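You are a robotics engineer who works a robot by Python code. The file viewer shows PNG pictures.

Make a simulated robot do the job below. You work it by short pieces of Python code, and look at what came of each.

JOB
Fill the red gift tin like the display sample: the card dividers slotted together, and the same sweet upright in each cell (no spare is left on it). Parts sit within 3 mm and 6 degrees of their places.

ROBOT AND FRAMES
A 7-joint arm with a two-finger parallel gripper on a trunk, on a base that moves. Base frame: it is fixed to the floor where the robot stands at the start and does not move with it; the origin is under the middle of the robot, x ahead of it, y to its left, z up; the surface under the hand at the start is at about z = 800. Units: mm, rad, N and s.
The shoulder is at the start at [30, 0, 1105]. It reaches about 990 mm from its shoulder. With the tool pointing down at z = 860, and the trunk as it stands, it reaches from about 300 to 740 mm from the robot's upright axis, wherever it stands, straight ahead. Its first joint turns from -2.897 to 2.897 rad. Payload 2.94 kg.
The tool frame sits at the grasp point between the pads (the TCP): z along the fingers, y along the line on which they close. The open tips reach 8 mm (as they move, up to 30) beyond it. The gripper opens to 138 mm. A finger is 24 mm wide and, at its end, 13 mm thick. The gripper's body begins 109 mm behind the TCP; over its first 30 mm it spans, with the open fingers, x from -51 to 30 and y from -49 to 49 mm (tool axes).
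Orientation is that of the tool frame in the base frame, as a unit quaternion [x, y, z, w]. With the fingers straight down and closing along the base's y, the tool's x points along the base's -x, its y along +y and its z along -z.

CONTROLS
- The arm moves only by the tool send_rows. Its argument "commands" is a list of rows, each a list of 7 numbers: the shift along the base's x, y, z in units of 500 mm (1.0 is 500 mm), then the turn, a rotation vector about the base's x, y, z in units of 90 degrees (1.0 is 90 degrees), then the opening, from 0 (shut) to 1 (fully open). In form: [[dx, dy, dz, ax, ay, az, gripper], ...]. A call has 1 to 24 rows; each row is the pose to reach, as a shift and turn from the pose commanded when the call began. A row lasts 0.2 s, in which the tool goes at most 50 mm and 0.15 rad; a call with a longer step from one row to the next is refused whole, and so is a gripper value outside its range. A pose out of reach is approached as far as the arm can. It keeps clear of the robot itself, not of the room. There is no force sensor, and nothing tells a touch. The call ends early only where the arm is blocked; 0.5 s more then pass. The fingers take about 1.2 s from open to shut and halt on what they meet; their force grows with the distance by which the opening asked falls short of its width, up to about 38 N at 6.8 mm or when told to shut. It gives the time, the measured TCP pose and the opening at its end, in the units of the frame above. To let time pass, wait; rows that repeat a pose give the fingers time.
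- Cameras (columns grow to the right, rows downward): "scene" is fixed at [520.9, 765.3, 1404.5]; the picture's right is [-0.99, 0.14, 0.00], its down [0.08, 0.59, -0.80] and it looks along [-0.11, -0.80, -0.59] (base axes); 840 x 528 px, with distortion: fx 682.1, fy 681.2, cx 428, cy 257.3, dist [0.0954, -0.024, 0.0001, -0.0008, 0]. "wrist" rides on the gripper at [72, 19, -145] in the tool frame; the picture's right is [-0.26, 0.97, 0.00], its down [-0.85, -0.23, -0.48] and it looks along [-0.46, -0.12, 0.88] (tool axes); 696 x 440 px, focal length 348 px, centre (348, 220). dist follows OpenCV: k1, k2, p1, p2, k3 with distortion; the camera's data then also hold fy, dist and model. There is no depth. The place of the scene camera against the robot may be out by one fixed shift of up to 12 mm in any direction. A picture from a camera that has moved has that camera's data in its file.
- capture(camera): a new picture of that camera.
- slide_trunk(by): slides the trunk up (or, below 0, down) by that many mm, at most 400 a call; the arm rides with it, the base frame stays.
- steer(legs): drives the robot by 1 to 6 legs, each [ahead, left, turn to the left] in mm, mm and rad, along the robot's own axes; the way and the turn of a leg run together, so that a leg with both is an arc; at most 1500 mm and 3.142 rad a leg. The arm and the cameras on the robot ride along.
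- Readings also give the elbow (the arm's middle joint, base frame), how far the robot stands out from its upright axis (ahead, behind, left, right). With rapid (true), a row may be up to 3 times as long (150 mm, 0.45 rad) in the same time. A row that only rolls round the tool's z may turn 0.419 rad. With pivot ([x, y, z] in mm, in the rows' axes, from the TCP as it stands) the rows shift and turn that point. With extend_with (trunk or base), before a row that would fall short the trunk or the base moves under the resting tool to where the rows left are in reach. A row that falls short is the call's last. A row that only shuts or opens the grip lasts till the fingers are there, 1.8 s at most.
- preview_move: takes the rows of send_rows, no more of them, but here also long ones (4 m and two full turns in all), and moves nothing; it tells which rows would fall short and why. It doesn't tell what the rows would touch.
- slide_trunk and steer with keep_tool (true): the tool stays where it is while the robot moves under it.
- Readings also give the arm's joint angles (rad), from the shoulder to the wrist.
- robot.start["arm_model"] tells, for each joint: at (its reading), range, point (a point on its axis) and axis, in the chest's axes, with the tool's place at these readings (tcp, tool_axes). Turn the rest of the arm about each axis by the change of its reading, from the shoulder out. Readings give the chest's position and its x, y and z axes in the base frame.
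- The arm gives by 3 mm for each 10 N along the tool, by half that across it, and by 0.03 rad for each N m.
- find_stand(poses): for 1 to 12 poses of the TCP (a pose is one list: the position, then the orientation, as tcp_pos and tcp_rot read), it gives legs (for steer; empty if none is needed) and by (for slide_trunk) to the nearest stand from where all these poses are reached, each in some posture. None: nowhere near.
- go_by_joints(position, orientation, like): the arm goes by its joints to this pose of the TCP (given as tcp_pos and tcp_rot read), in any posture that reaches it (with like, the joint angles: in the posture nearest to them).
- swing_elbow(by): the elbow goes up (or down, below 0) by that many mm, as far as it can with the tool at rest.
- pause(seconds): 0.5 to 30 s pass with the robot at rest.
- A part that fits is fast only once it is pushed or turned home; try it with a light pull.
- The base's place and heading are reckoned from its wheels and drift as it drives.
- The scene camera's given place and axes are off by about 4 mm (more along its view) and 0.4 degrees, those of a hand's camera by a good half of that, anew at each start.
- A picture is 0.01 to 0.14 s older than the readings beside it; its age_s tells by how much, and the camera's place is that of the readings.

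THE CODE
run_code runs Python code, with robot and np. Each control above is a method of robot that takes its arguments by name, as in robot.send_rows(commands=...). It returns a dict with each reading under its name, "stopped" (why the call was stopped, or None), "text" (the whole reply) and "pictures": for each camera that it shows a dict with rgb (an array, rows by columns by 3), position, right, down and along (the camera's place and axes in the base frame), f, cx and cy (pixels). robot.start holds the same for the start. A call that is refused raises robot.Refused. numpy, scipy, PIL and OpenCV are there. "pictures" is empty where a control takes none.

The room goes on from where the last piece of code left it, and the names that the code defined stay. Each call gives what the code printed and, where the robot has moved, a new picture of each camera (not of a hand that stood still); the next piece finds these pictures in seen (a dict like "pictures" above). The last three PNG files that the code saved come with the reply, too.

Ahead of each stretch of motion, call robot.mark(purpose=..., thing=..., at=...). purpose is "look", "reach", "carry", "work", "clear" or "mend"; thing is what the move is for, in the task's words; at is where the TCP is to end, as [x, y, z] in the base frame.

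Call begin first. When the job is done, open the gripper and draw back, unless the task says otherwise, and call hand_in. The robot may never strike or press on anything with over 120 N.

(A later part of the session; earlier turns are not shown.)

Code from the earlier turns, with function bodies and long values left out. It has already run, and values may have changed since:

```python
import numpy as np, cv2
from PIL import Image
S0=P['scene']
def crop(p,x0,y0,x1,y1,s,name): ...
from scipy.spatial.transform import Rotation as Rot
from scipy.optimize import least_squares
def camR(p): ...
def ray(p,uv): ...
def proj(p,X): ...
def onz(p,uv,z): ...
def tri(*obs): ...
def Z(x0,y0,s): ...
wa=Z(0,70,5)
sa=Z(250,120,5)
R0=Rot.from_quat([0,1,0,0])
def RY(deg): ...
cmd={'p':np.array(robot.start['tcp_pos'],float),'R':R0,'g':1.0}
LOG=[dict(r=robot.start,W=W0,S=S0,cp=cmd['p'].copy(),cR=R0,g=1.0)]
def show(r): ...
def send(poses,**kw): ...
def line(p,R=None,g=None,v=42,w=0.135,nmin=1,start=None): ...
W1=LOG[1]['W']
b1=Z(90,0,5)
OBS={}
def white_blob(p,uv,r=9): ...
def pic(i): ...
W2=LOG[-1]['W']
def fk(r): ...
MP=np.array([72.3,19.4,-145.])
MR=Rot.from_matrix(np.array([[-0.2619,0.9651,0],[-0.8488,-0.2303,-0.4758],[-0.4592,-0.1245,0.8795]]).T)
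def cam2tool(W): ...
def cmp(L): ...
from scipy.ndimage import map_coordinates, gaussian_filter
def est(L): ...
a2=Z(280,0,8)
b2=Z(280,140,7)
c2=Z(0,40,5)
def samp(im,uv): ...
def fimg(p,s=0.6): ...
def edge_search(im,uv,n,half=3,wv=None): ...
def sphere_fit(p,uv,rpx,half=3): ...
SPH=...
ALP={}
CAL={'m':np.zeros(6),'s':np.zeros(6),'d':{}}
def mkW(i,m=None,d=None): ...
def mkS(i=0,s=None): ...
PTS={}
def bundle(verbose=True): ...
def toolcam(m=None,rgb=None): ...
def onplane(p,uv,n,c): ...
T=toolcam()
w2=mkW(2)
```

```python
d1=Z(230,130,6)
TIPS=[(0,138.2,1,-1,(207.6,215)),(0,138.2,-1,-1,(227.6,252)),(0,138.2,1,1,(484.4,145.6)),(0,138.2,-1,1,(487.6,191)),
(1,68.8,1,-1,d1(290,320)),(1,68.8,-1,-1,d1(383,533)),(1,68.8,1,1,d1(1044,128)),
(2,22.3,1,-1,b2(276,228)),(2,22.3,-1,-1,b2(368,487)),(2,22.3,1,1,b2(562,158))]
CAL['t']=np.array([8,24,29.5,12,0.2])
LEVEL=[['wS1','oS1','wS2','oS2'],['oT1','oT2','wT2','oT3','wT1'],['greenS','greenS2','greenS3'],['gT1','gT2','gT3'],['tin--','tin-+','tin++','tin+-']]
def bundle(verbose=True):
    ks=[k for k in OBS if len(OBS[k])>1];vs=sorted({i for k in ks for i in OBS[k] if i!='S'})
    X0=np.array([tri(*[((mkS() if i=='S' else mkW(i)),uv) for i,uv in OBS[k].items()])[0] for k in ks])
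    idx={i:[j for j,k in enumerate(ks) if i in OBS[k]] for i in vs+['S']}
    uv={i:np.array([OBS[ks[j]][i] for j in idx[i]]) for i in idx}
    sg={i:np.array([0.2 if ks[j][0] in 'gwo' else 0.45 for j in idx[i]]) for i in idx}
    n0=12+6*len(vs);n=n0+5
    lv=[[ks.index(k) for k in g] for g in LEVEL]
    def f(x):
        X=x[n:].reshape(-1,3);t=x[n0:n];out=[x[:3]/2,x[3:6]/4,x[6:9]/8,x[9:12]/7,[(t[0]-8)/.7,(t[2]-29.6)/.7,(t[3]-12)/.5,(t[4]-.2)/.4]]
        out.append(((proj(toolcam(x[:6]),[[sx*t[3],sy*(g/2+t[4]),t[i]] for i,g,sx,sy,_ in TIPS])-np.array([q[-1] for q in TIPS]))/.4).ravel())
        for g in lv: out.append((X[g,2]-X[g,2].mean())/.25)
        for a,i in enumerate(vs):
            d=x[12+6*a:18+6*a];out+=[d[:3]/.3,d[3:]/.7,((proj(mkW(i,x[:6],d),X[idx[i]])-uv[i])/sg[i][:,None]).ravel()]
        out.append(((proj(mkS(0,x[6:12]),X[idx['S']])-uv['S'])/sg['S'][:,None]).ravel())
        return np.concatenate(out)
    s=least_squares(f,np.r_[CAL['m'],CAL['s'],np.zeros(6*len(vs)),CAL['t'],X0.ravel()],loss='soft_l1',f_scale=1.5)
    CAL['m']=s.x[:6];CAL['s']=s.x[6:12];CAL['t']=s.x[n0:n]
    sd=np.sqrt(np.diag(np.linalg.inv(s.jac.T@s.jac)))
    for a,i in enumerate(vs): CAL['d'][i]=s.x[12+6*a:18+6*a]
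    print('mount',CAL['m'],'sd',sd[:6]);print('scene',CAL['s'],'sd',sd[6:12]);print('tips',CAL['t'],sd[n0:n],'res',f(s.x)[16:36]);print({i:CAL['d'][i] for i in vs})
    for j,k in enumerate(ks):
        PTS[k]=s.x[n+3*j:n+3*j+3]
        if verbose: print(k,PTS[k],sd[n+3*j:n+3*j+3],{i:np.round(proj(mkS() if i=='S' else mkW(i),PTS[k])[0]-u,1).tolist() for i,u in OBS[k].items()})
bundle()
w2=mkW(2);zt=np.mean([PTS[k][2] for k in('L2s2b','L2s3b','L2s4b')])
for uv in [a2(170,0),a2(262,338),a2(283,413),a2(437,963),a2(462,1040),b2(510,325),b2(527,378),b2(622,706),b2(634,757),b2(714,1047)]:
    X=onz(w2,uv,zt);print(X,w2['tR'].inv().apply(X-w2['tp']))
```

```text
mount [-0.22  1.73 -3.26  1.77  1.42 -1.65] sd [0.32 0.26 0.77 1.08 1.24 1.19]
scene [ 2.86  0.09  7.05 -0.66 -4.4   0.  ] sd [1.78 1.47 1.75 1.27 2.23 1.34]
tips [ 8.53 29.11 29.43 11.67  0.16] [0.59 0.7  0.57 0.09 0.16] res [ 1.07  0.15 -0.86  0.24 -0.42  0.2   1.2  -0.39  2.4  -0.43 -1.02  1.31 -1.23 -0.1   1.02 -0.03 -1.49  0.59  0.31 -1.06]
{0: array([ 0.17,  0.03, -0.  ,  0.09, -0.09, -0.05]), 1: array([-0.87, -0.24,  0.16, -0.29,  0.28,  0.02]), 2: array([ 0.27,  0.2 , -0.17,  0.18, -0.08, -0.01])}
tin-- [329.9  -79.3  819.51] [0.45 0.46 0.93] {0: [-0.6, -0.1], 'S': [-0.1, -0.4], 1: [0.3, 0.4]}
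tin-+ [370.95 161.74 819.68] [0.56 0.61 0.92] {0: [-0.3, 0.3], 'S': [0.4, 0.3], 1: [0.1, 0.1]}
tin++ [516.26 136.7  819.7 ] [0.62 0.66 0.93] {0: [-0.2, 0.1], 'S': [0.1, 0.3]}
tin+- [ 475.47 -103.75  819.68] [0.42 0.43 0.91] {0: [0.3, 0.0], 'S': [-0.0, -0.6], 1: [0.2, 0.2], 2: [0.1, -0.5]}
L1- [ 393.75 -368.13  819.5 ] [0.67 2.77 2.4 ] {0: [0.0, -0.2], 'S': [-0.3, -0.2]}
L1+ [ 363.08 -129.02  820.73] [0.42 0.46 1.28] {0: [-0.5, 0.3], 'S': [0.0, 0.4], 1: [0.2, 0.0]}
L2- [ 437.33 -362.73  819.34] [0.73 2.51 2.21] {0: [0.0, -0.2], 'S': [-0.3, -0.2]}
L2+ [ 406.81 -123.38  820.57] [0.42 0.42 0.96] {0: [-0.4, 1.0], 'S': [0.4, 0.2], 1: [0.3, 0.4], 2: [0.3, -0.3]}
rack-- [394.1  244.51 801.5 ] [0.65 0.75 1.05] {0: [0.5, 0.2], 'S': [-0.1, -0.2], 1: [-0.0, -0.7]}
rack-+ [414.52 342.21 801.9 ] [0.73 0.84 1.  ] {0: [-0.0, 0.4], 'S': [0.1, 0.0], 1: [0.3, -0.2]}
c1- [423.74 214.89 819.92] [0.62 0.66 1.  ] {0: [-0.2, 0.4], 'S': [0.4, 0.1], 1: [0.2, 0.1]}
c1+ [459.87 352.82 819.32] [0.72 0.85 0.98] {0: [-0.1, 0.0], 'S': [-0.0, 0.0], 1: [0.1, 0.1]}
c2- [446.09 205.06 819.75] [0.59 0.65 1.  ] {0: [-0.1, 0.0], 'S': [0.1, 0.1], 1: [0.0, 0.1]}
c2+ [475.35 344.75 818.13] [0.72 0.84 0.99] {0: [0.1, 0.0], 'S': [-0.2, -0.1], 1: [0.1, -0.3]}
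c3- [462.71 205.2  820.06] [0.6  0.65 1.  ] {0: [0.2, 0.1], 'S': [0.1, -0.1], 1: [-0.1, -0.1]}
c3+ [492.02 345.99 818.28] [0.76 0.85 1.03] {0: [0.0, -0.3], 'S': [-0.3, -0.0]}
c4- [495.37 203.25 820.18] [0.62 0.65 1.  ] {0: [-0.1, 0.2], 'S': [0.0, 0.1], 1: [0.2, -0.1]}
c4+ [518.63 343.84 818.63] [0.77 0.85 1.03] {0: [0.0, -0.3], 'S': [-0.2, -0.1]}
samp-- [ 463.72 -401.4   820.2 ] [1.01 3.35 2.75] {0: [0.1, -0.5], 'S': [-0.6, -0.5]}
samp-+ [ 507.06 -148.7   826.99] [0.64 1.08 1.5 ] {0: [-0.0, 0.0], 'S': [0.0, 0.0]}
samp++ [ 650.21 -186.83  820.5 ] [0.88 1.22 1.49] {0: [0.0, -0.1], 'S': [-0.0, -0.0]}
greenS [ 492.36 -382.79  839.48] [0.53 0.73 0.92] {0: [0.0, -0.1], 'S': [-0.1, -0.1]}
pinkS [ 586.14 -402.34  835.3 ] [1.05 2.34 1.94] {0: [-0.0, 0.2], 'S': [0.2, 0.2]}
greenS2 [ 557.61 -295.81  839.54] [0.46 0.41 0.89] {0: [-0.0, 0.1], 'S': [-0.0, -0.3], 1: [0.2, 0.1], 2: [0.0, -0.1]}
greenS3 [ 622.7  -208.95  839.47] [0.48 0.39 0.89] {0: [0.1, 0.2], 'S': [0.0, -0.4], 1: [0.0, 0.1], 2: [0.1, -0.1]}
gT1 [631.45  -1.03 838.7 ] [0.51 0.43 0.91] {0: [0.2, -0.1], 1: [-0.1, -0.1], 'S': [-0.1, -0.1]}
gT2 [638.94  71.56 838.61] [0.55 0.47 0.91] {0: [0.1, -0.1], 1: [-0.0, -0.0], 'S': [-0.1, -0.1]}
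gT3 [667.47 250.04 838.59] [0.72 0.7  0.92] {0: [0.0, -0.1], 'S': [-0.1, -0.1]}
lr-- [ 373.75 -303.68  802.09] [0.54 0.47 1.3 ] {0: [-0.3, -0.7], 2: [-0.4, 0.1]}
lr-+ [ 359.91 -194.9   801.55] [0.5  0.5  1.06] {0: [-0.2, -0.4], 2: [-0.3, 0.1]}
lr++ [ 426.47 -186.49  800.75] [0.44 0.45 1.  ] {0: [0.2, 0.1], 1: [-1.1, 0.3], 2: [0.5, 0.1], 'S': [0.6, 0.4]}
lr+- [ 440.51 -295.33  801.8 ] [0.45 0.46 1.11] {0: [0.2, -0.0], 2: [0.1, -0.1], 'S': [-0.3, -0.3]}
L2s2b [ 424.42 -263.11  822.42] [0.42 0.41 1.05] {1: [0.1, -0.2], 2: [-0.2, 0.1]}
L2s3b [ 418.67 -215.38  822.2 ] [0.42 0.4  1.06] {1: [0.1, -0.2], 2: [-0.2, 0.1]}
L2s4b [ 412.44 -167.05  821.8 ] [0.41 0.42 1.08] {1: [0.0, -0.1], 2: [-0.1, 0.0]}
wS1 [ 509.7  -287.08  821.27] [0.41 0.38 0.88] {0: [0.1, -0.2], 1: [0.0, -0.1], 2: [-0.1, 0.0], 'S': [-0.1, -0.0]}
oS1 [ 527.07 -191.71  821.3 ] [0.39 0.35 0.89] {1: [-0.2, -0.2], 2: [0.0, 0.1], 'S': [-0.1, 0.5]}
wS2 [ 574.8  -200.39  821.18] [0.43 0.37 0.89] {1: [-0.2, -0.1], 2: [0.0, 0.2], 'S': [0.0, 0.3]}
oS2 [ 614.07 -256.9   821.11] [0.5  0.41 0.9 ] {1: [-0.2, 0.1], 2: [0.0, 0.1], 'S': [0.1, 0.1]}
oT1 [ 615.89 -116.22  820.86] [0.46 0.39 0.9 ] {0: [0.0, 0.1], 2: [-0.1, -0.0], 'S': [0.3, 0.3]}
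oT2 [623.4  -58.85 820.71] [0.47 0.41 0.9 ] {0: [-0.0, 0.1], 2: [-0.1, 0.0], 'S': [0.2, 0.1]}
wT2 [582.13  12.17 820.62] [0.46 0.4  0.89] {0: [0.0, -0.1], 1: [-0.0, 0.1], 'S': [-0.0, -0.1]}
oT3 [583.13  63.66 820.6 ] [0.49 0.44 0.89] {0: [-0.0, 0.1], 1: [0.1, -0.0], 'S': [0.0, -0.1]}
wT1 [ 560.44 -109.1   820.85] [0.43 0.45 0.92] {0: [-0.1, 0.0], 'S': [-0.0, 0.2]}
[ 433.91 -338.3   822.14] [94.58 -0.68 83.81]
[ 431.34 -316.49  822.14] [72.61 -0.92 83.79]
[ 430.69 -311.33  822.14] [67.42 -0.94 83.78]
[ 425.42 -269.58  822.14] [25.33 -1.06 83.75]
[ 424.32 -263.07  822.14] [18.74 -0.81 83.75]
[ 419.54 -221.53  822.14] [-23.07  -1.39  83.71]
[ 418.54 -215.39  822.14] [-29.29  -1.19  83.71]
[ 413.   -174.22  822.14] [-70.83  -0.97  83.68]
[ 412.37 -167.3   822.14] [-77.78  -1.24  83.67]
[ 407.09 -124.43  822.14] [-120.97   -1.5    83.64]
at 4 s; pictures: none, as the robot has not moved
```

```python
def show(r):
    L=LOG[-1];L['est']=est(L);p,R=L['est']
    print('#',len(LOG)-1,'t',r['time_s'],'est',p,'err',p-cmd['p'],'rot err mrad',(R*cmd['R'].inv()).as_rotvec()*1e3,'yaw',round((R*R0.inv()).as_euler('zyx',degrees=True)[0],2),'gap',r['finger_gap'],'stop',r['stopped'])
robot.mark(purpose='reach',thing='first long card divider',at=[422,-242,836])
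Rg=RY(97.0)
r=send([([421.6,-242.5,875],Rg,.15),([421.7,-242.2,848],Rg,.13),([421.7,-242.1,836],Rg,.12),([421.7,-242.1,836],Rg,0)])
crop(LOG[-1]['W'],220,0,520,360,3.5,'a.png')
crop(LOG[-1]['S'],350,90,510,240,6,'b.png')
```

```text
# 3 t 5.2 est [ 421.66 -242.3   837.35] err [-0.04 -0.2   1.35] rot err mrad [-0.43  1.78 -0.48] yaw 96.97 gap 2.4 stop None
at 5 s; pictures: scene, wrist, a.png, b.png
```

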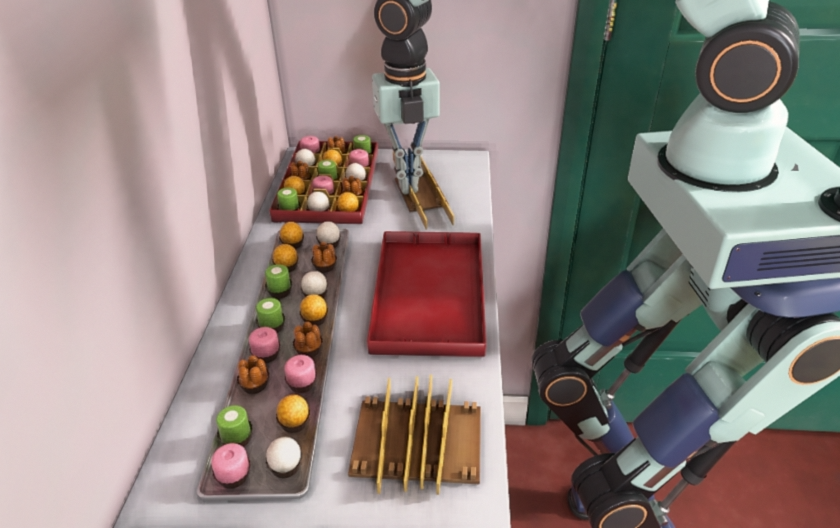

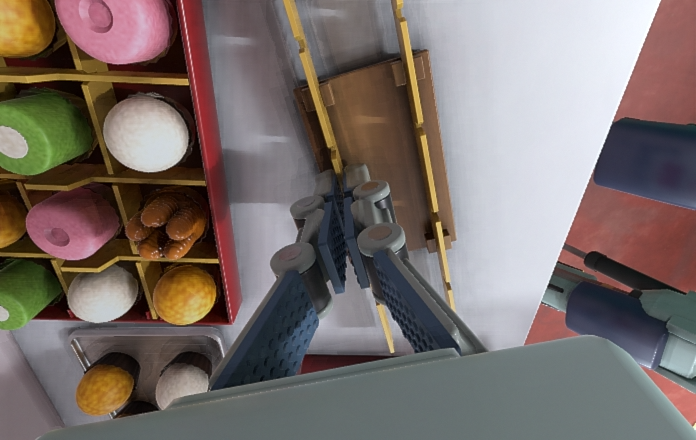

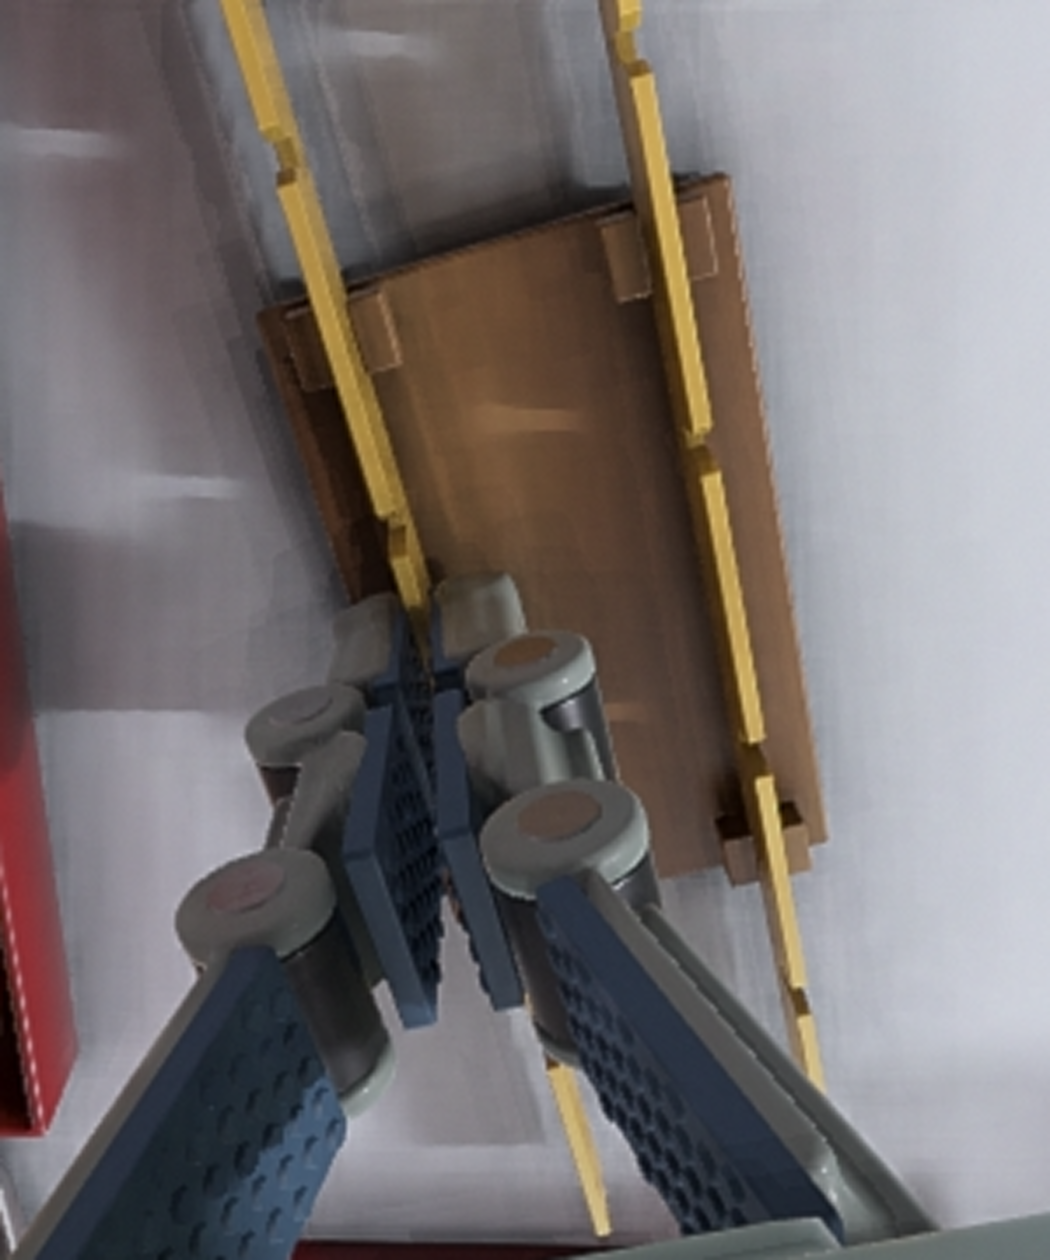

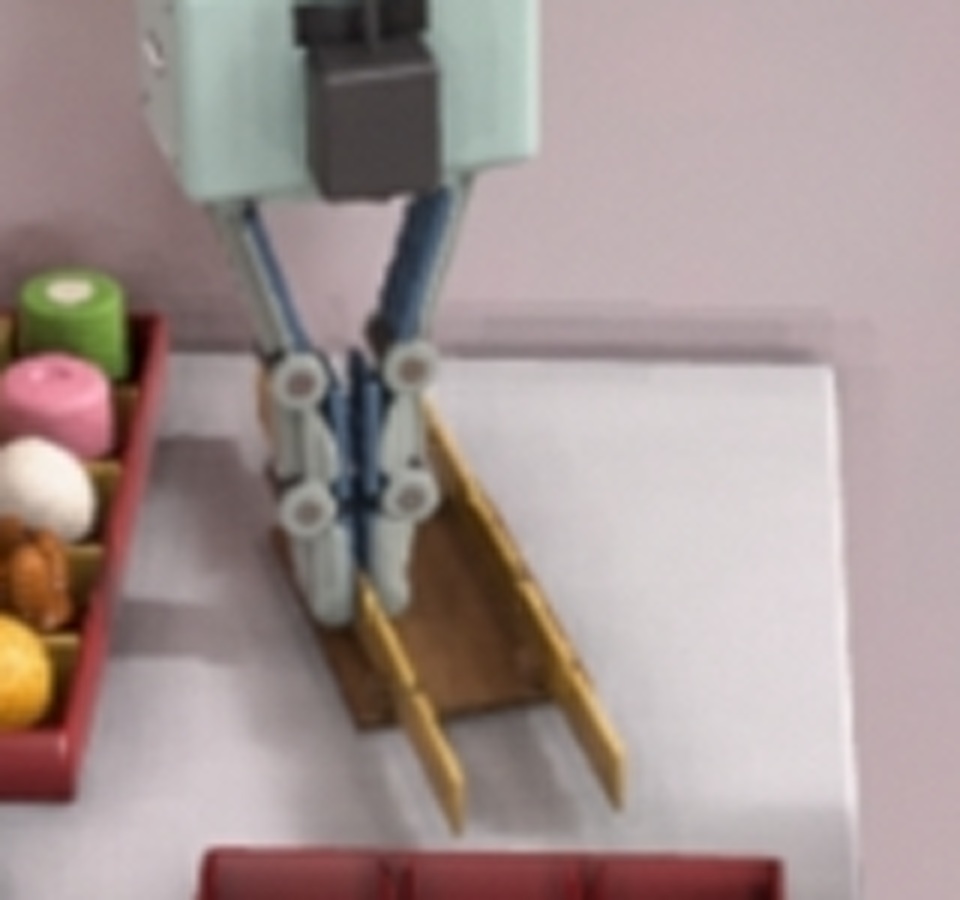

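```python
def path(*legs,start=None):
    out=[];st=start or (cmd['p'],cmd['R'],cmd['g'])
    for lg in legs:
        out+=line(**lg,start=st);st=out[-1]
    return out
robot.mark(purpose='carry',thing='first long card divider',at=[446.8,24.8,834])
r=send(path(dict(p=[421.7,-242.1,850]),dict(p=[422,-238,880]),dict(p=[436,-45,885],R=RY(80.35))))
crop(LOG[-1]['W'],0,0,696,440,2,'a.png')
```

```text
# 4 t 7.1 est [434.74 -47.35 886.18] err [-1.26 -2.35  1.18] rot err mrad [ 3.44 -1.13  4.6 ] yaw 80.61 gap 2.4 stop None
at 7 s; pictures: scene, wrist, a.png
```

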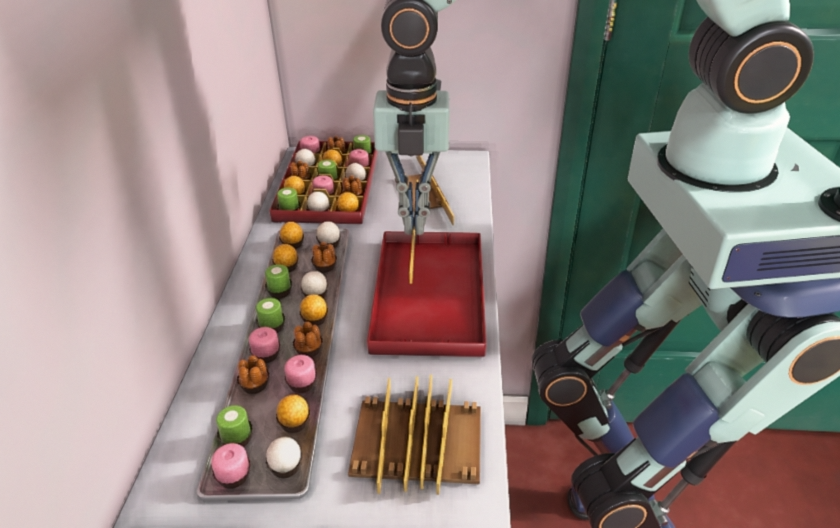

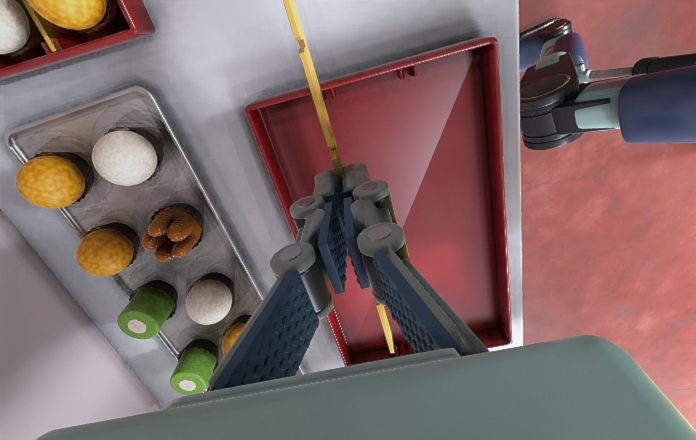

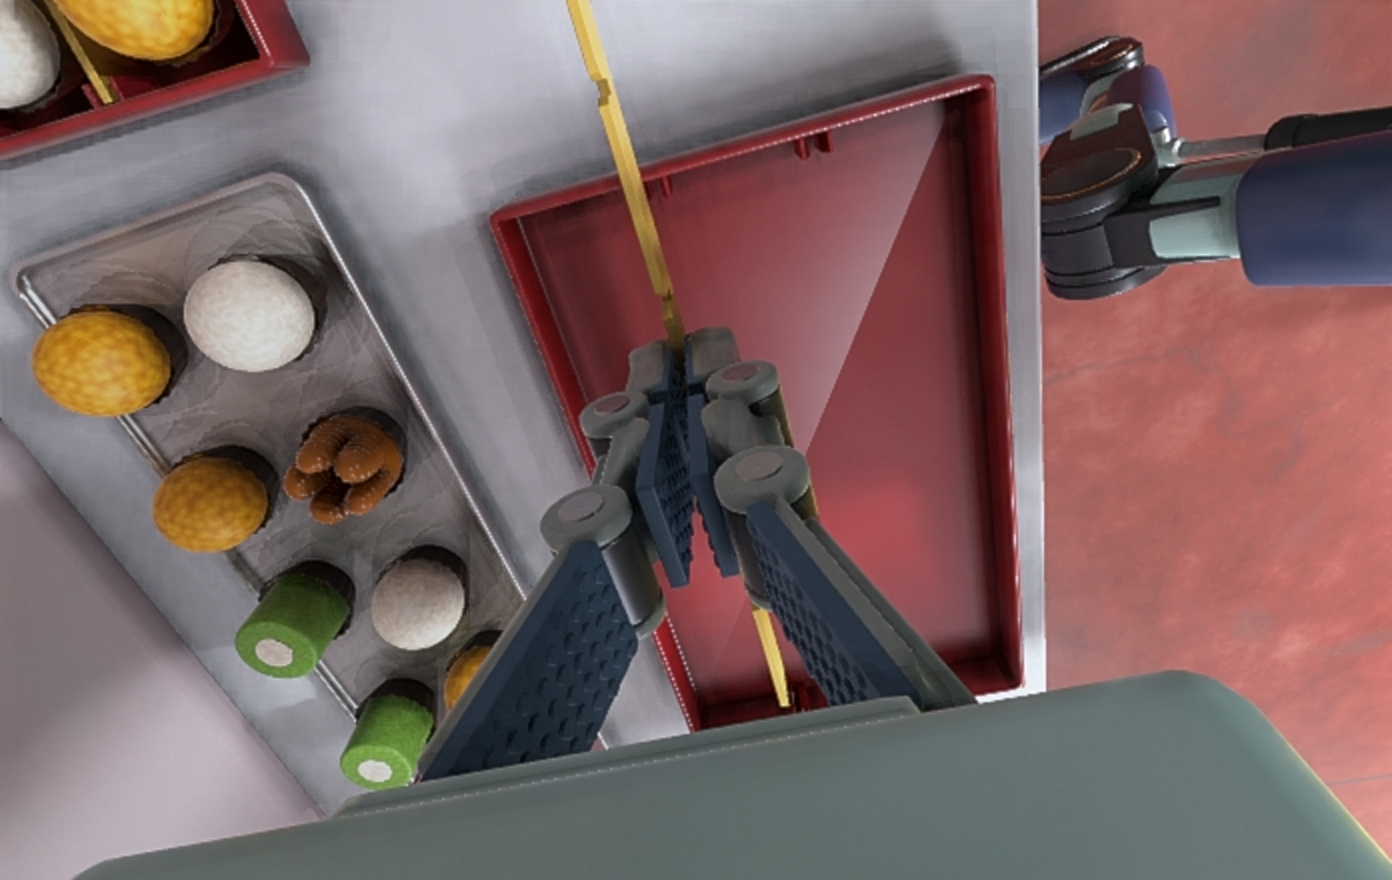

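```python
W4=LOG[4]['W']
def cropg(p,x0,y0,x1,y1,s,name,gam=0.7,pts=None,lines=None):
    im=p['rgb'] if isinstance(p,dict) else p
    c=cv2.resize(np.ascontiguousarray(im[y0:y1,x0:x1]),None,fx=s,fy=s,interpolation=cv2.INTER_CUBIC)
    c=(255*(c/255.)**gam).astype(np.uint8).copy()
    tr=lambda q:(np.array(q,float)-[x0,y0])*s-.5
    for l in lines or []:
        q=np.round(tr(l)*16).astype(np.int32);cv2.polylines(c,[q],False,(0,255,255),1,cv2.LINE_AA,4)
    if pts is not None:
        for q in tr(pts):
            if np.all(np.abs(q)<1e4): cv2.drawMarker(c,(int(round(q[0])),int(round(q[1]))),(0,255,255),cv2.MARKER_CROSS,9,1)
    Image.fromarray(c).save(name)
cropg(W4,235,0,375,175,8,'a.png')
cropg(W4,380,20,520,110,10,'b.png')
cropg(W4,330,290,530,380,7,'c.png')
```

```text
at 7 s; pictures: a.png, b.png, c.png
```

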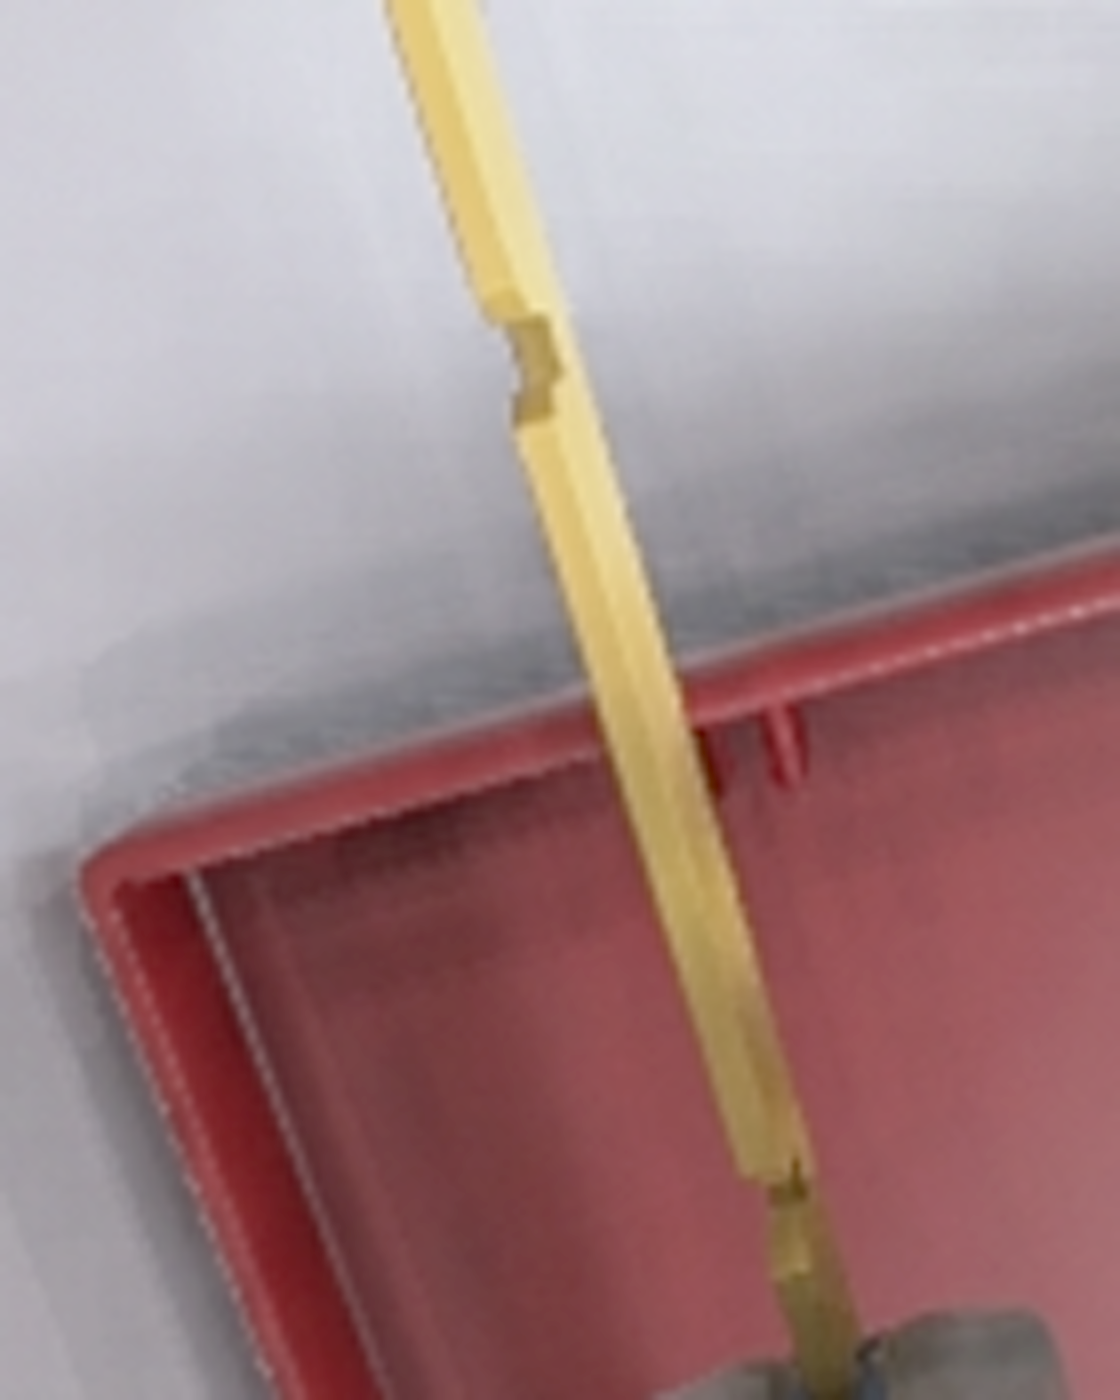

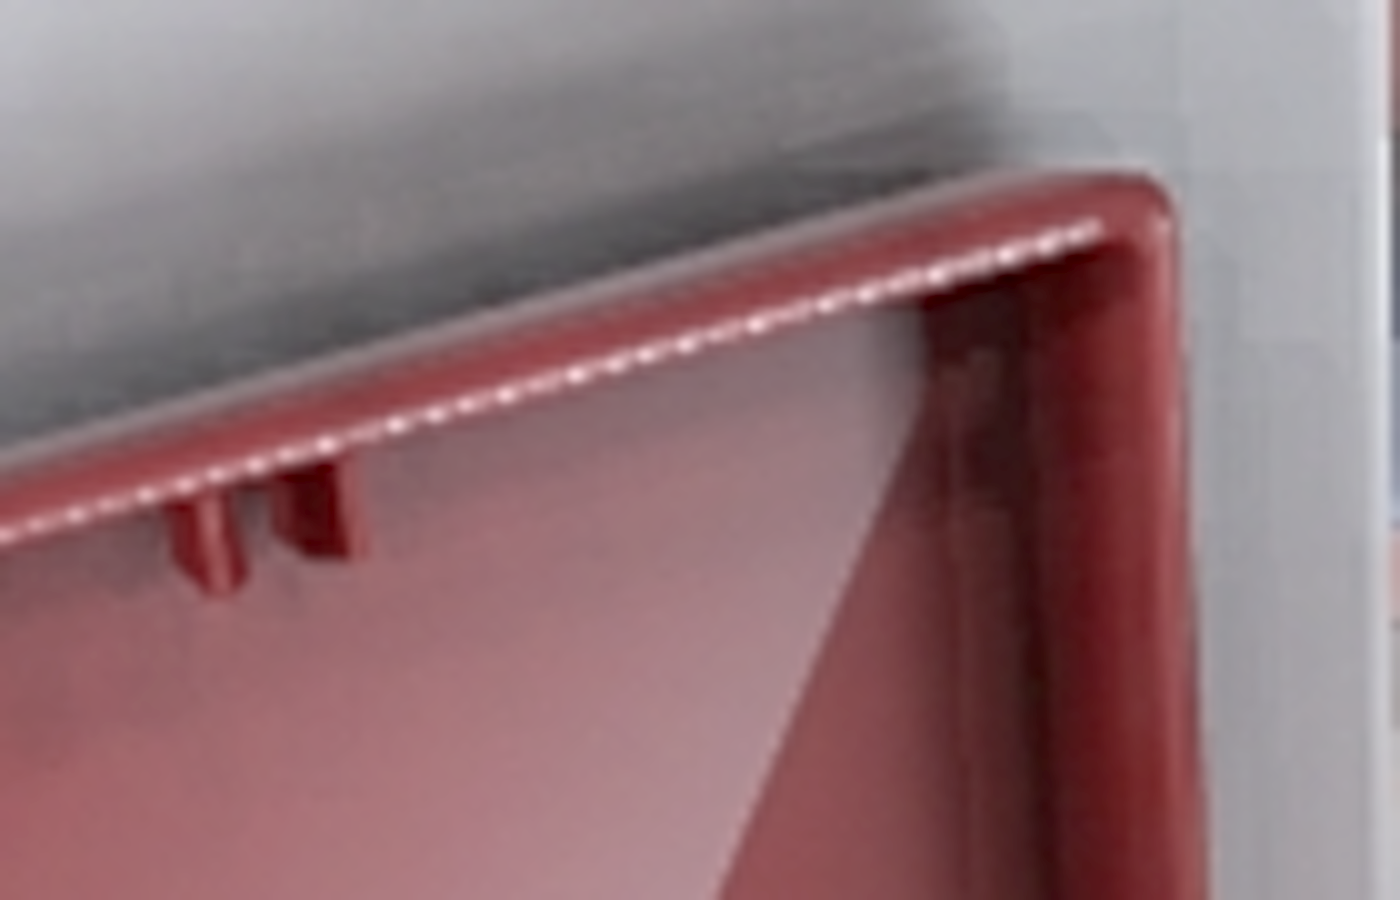

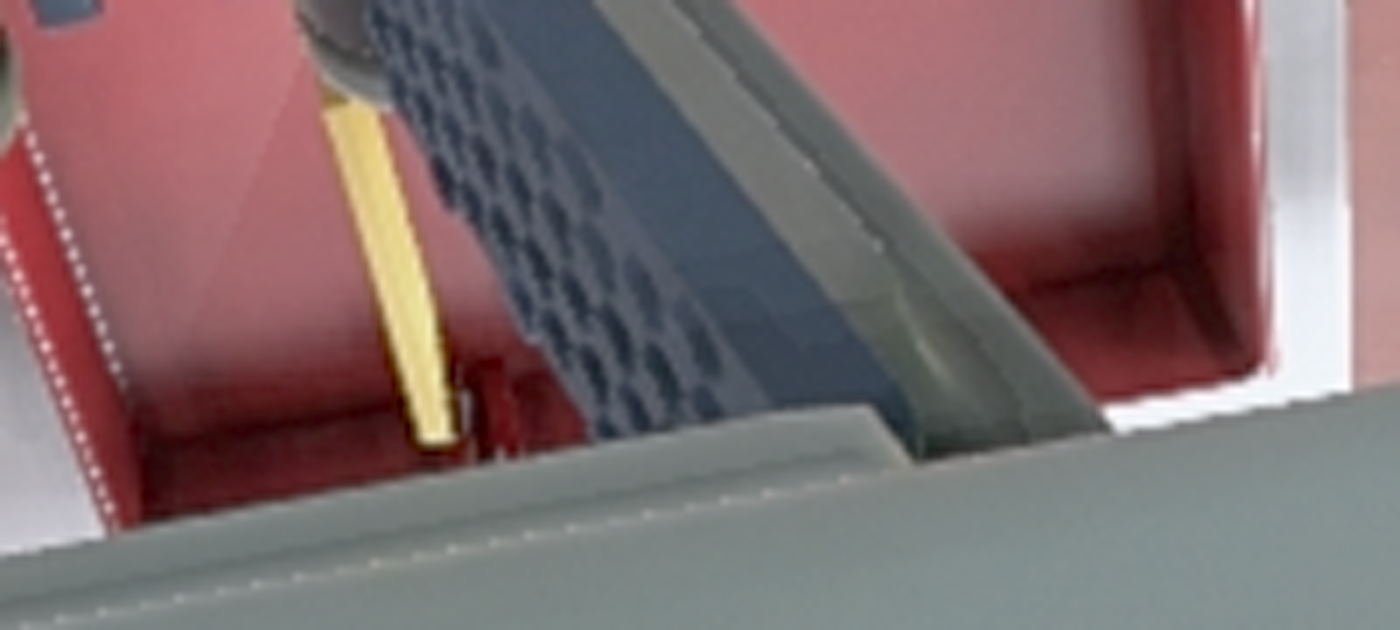

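```python
def add_sphere(k,i,R=17.35):
    p=mkW(i);X=PTS[k];uv=proj(p,X)[0]
    o,d=ray(p,uv);al=np.arcsin(R/np.linalg.norm(X-o))
    rp=min(np.arange(5,80,.25),key=lambda r_:abs(np.arccos(ray(p,(uv[0]+r_,uv[1]))[1]@d)-al))
    c,a,m=sphere_fit(p,uv,rp);print(k,i,np.array(c)-uv,round(np.sin(a)*np.linalg.norm(X-o),2),round(m,2));OBS[k][i]=c
for k in('wT1','oT1','oT2','wT2'): add_sphere(k,4)
for k in('wS1','oS1','wS2','oT1'): add_sphere(k,3)
for k in('gT1','gT2'): OBS[k][4]=white_blob(W4,proj(mkW(4),PTS[k])[0],13)
a4=Z(235,0,8);b4=Z(380,20,10);c4=Z(330,290,7)
OBS['tin+-'][4]=a4(68,862);OBS['tin--'][4]=b4(1172,172);OBS['tin-+'][4]=c4(1276,372)
bundle(False)
for k in OBS:
    if 3 in OBS[k] or 4 in OBS[k] or k[:3]=='tin': print(k,PTS[k],{i:np.round(proj(mkS() if i=='S' else mkW(i),PTS[k])[0]-u,1).tolist() for i,u in OBS[k].items()})
```

```text
wT1 4 [-0.62  0.16] 17.38 0.17
oT1 4 [-1.   -0.12] 17.25 0.13
oT2 4 [-0.81  0.25] 17.22 0.19
wT2 4 [-0.67  0.29] 17.46 0.19
wS1 3 [-0.21 -0.37] 17.45 0.19
oS1 3 [-0.03  0.26] 17.47 0.23
wS2 3 [-0.94  1.  ] 17.32 0.17
oT1 3 [-0.45  0.68] 17.23 0.15
mount [-0.26  1.58 -3.01  1.15  1.03 -1.44] sd [0.29 0.23 0.75 0.96 1.02 1.1 ]
scene [ 2.94 -0.81  7.33 -0.11 -5.   -0.57] sd [1.7  1.27 1.66 1.19 2.2  1.24]
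tips [ 8.58 29.08 29.38 11.65  0.1 ] [0.59 0.71 0.58 0.09 0.15] res [ 1.06  0.27 -0.84  0.32 -0.21 -0.05  1.41 -0.69  2.5  -0.37 -0.89  1.35 -1.23 -0.15  1.29 -0.04 -1.21  0.57  0.16 -1.01]
{0: array([ 0.12, -0.13,  0.14, -0.08, -0.12, -0.38]), 1: array([-0.91, -0.39,  0.33, -0.4 , -0.04, -0.18]), 2: array([ 0.23,  0.16,  0.01,  0.31, -0.39,  0.  ]), 3: array([ 0.13,  0.17, -0.28, -0.19,  0.4 ,  0.15]), 4: array([-0.05,  0.12, -0.2 , -0.05,  0.42,  0.22])}
tin-- [329.78 -79.05 819.65] {0: [-0.5, -0.4], 'S': [0.0, -0.4], 1: [0.7, 0.3], 4: [-0.4, -0.1]}
tin-+ [371.14 161.42 819.65] {0: [-0.5, 0.4], 'S': [0.3, 0.3], 1: [-0.2, -0.1], 4: [0.3, 0.7]}
tin++ [516.37 136.46 819.78] {0: [-0.2, 0.1], 'S': [0.1, 0.4]}
tin+- [ 475.54 -104.22  819.75] {0: [-0.0, 0.1], 'S': [-0.1, -0.7], 1: [-0.2, 0.0], 2: [-0.1, -0.9], 4: [0.4, 0.4]}
gT1 [631.43  -1.27 839.1 ] {0: [0.1, -0.0], 1: [-0.1, 0.0], 'S': [-0.2, -0.2], 4: [0.1, -0.1]}
gT2 [638.9   71.35 839.04] {0: [0.1, -0.1], 1: [0.0, 0.1], 'S': [-0.1, -0.2], 4: [0.0, -0.1]}
wS1 [ 509.56 -287.06  821.29] {0: [0.0, -0.2], 1: [-0.0, -0.2], 2: [-0.0, -0.1], 'S': [-0.1, -0.0], 3: [-0.1, 0.1]}
oS1 [ 526.91 -191.74  821.38] {1: [-0.1, -0.3], 2: [0.1, 0.1], 'S': [-0.1, 0.5], 3: [-0.1, 0.1]}
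wS2 [ 574.67 -200.33  821.53] {1: [-0.2, 0.0], 2: [-0.1, 0.4], 'S': [0.0, 0.2], 3: [0.2, -0.2]}
oT1 [ 615.69 -116.31  820.98] {0: [-0.0, 0.0], 2: [-0.0, -0.0], 'S': [0.4, 0.3], 4: [-0.1, 0.0], 3: [0.0, -0.0]}
oT2 [623.25 -58.94 820.88] {0: [0.0, 0.0], 2: [-0.1, 0.1], 'S': [0.3, 0.2], 4: [-0.0, -0.0]}
wT2 [582.12  11.99 820.82] {0: [-0.0, -0.1], 1: [-0.0, 0.1], 'S': [-0.0, -0.1], 4: [0.0, 0.0]}
wT1 [ 560.27 -109.    821.07] {0: [-0.0, -0.0], 'S': [0.0, 0.3], 4: [-0.0, -0.0]}
at 7 s; pictures: none, as the robot has not moved
```

```python
TIN=np.array([423.15,28.85,9.65,74,122,819.7,797.])  # cx,cy,angle,a,b,zrim,ztable
def tinX(u,v,z,T=None):
    T=TIN if T is None else T;a=np.radians(T[2]);u,v,z=np.broadcast_arrays(np.array(u,float),np.array(v,float),np.array(z,float))
    return np.stack([T[0]+u*np.cos(a)+v*np.sin(a),T[1]-u*np.sin(a)+v*np.cos(a),z],-1)
def tinUV(X,T=None):
    T=TIN if T is None else T;a=np.radians(T[2]);d=np.array(X,float)-[T[0],T[1],0]
    return np.stack([d[...,0]*np.cos(a)-d[...,1]*np.sin(a),d[...,0]*np.sin(a)+d[...,1]*np.cos(a),d[...,2]],-1)
def tin_edges(p,T,half=2.5):
    im=fimg(p,.5);red=((im[...,0]-im[...,1])/(im.sum(2)/3+25))[...,None]*100
    lum=im[...,1:].mean(2,keepdims=True)
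    c=tinUV(p['position'],T);out=[]
    for ax,sg in((0,1),(0,-1),(1,1),(1,-1)):
        outside=c[ax]*sg>T[3+ax]
        s=np.linspace(-.92,.92,60 if ax==0 else 40)
        def P(s,dd=0,z=T[6] if outside else T[5]): return tinX(sg*(T[3]+dd),s*T[4],z,T) if ax==0 else tinX(s*T[3],sg*(T[4]+dd),z,T)
        q=proj(p,P(s));t=proj(p,P(s+.01))-q;n=np.stack([t[:,1],-t[:,0]],1);n/=np.linalg.norm(n,axis=1)[:,None]
        n*=np.sign(((proj(p,P(s,1))-q)*n).sum(1))[:,None]
        e,m=edge_search(im,q,n,half,wv=[-1,1,0] if 0 else [0,.5,.5])
        ins=samp(red,e-1.5*n)[:,0];ou=samp(red,e+2*n)[:,0];lo=samp(lum,e+2*n)[:,0]
        H,Wd=im.shape[:2]
        ok=(m>10)&(ins>25)&(np.abs(ou)<12)&(lo>90)&(e[:,0]>3)&(e[:,0]<Wd-3)&(e[:,1]>3)&(e[:,1]<H-3)
        if ok.sum()>5: out.append((ax,sg,outside,e[ok]))
    return out
def tin_res(p,E,T):
    out=[]
    for ax,sg,outside,e in E:
        z=T[6] if outside else T[5]
        X=np.array([onz(p,x,z) for x in e]);out.append(tinUV(X,T)[:,ax]*sg-T[3+ax])
    return out
views={0:mkW(0),1:mkW(1),4:mkW(4),'S':mkS(0)}
EE={i:tin_edges(p,TIN) for i,p in views.items()}
def f(T): return np.concatenate([x*(1 if i!='S' else .5) for i,p in views.items() for E,x in zip(EE[i],tin_res(p,EE[i],T)) if not E[2]]+[[(T[6]-797)]])
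s=least_squares(f,TIN,loss='cauchy',f_scale=.3);TIN=s.x;print(TIN)
for i,p in views.items():
    for E,x in zip(EE[i],tin_res(p,EE[i],TIN)): print(i,E[:3],len(x),np.round([np.median(x),np.median(x[:len(x)//3]),np.median(x[-len(x)//3:])],2))
w4=mkW(4)
for uv in [b4(205,500),b4(222,595),b4(345,470),b4(362,555),a4(780,710),a4(795,785),b4(600,380),a4(950,655)]: print(tinUV(onz(w4,uv,TIN[5])))
T=toolcam()
for uv in [a4(387,0),a4(482,303),a4(515,428),a4(742,1172),a4(775,1278),c4(322,112),c4(418,447)]: print(onz(T,uv,15.3),onplane(T,uv,[0,1,0],-1.2))
for uv in [a4(478,0),a4(680,660),a4(812,1160)]: print('bottom',onz(T,uv,35.3))
```

```text
[423.39  28.57   9.81  74.42 122.98 818.81 797.  ]
0 (0, 1, np.False_) 23 [-0.26 -0.32 -0.31]
0 (0, -1, np.False_) 32 [ 0.03 -0.05  0.14]
0 (1, 1, np.False_) 40 [-0.03  0.   -0.18]
0 (1, -1, np.False_) 40 [ 0.04  0.17 -0.14]
1 (0, 1, np.False_) 36 [ 0.16  0.24 -0.05]
1 (0, -1, np.False_) 42 [ 0.03  0.04 -0.  ]
1 (1, 1, np.False_) 25 [0.09 0.1  0.05]
1 (1, -1, np.True_) 7 [-1.97 -1.98 -2.08]
4 (0, 1, np.False_) 7 [0.03 0.06 0.03]
4 (0, -1, np.False_) 42 [ 0.04  0.1  -0.16]
4 (1, -1, np.True_) 6 [-1.95 -1.95 -1.96]
S (0, 1, np.False_) 7 [-0.12 -0.05 -0.12]
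S (0, -1, np.False_) 22 [-0.44 -0.88 -0.32]
S (1, 1, np.True_) 40 [-0.23 -0.22 -0.3 ]
S (1, -1, np.False_) 40 [-0.16 -0.31  0.03]
[ -20.23 -118.89  818.81]
[ -20.26 -113.66  818.81]
[ -28.21 -118.43  818.81]
[ -28.41 -113.74  818.81]
[  20.01 -118.99  818.81]
[  20.37 -113.67  818.81]
[ -42.82 -119.4   818.81]
[   7.09 -119.49  818.81]
[89.66 -1.12 15.3 ] [89.73 -1.2  15.89]
[75.79 -0.96 15.3 ] [75.83 -1.2  17.05]
[69.78 -1.21 15.3 ] [69.78 -1.2  15.2 ]
[28.1  -1.15 15.3 ] [27.99 -1.2  15.69]
[21.25 -1.1  15.3 ] [21.02 -1.2  16.06]
[-75.65  -1.23  15.3 ] [-75.46  -1.2   15.09]
[-119.29   -1.76   15.3 ] [-114.57   -1.2    11.28]
bottom [90.5   1.08 35.3 ]
bottom [54.59  1.7  35.3 ]
bottom [22.28  0.91 35.3 ]
at 7 s; pictures: none, as the robot has not moved
```

```python
TIN[5]=819.3
tg=tinX(24.2,0.2,861)
Rt=RY(80.1)
r=send([(tinX(24.5,-35,880),Rt,0),(tinX(24.3,-8,870),Rt,0),(tg,Rt,0),(tg,Rt,0)][:3])
print(tinUV(LOG[-1]['est'][0]))
cropg(LOG[-1]['W'],230,0,560,380,3,'a.png')
cropg(LOG[-1]['S'],360,220,500,370,7,'b.png')
```

```text
# 5 t 8.1 est [445.49  24.3  861.93] err [-1.79 -0.34  0.93] rot err mrad [ 1.27 -1.65  0.64] yaw 80.14 gap 2.4 stop None
[ 22.5   -0.44 861.93]
at 8 s; pictures: scene, wrist, a.png, b.png
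```

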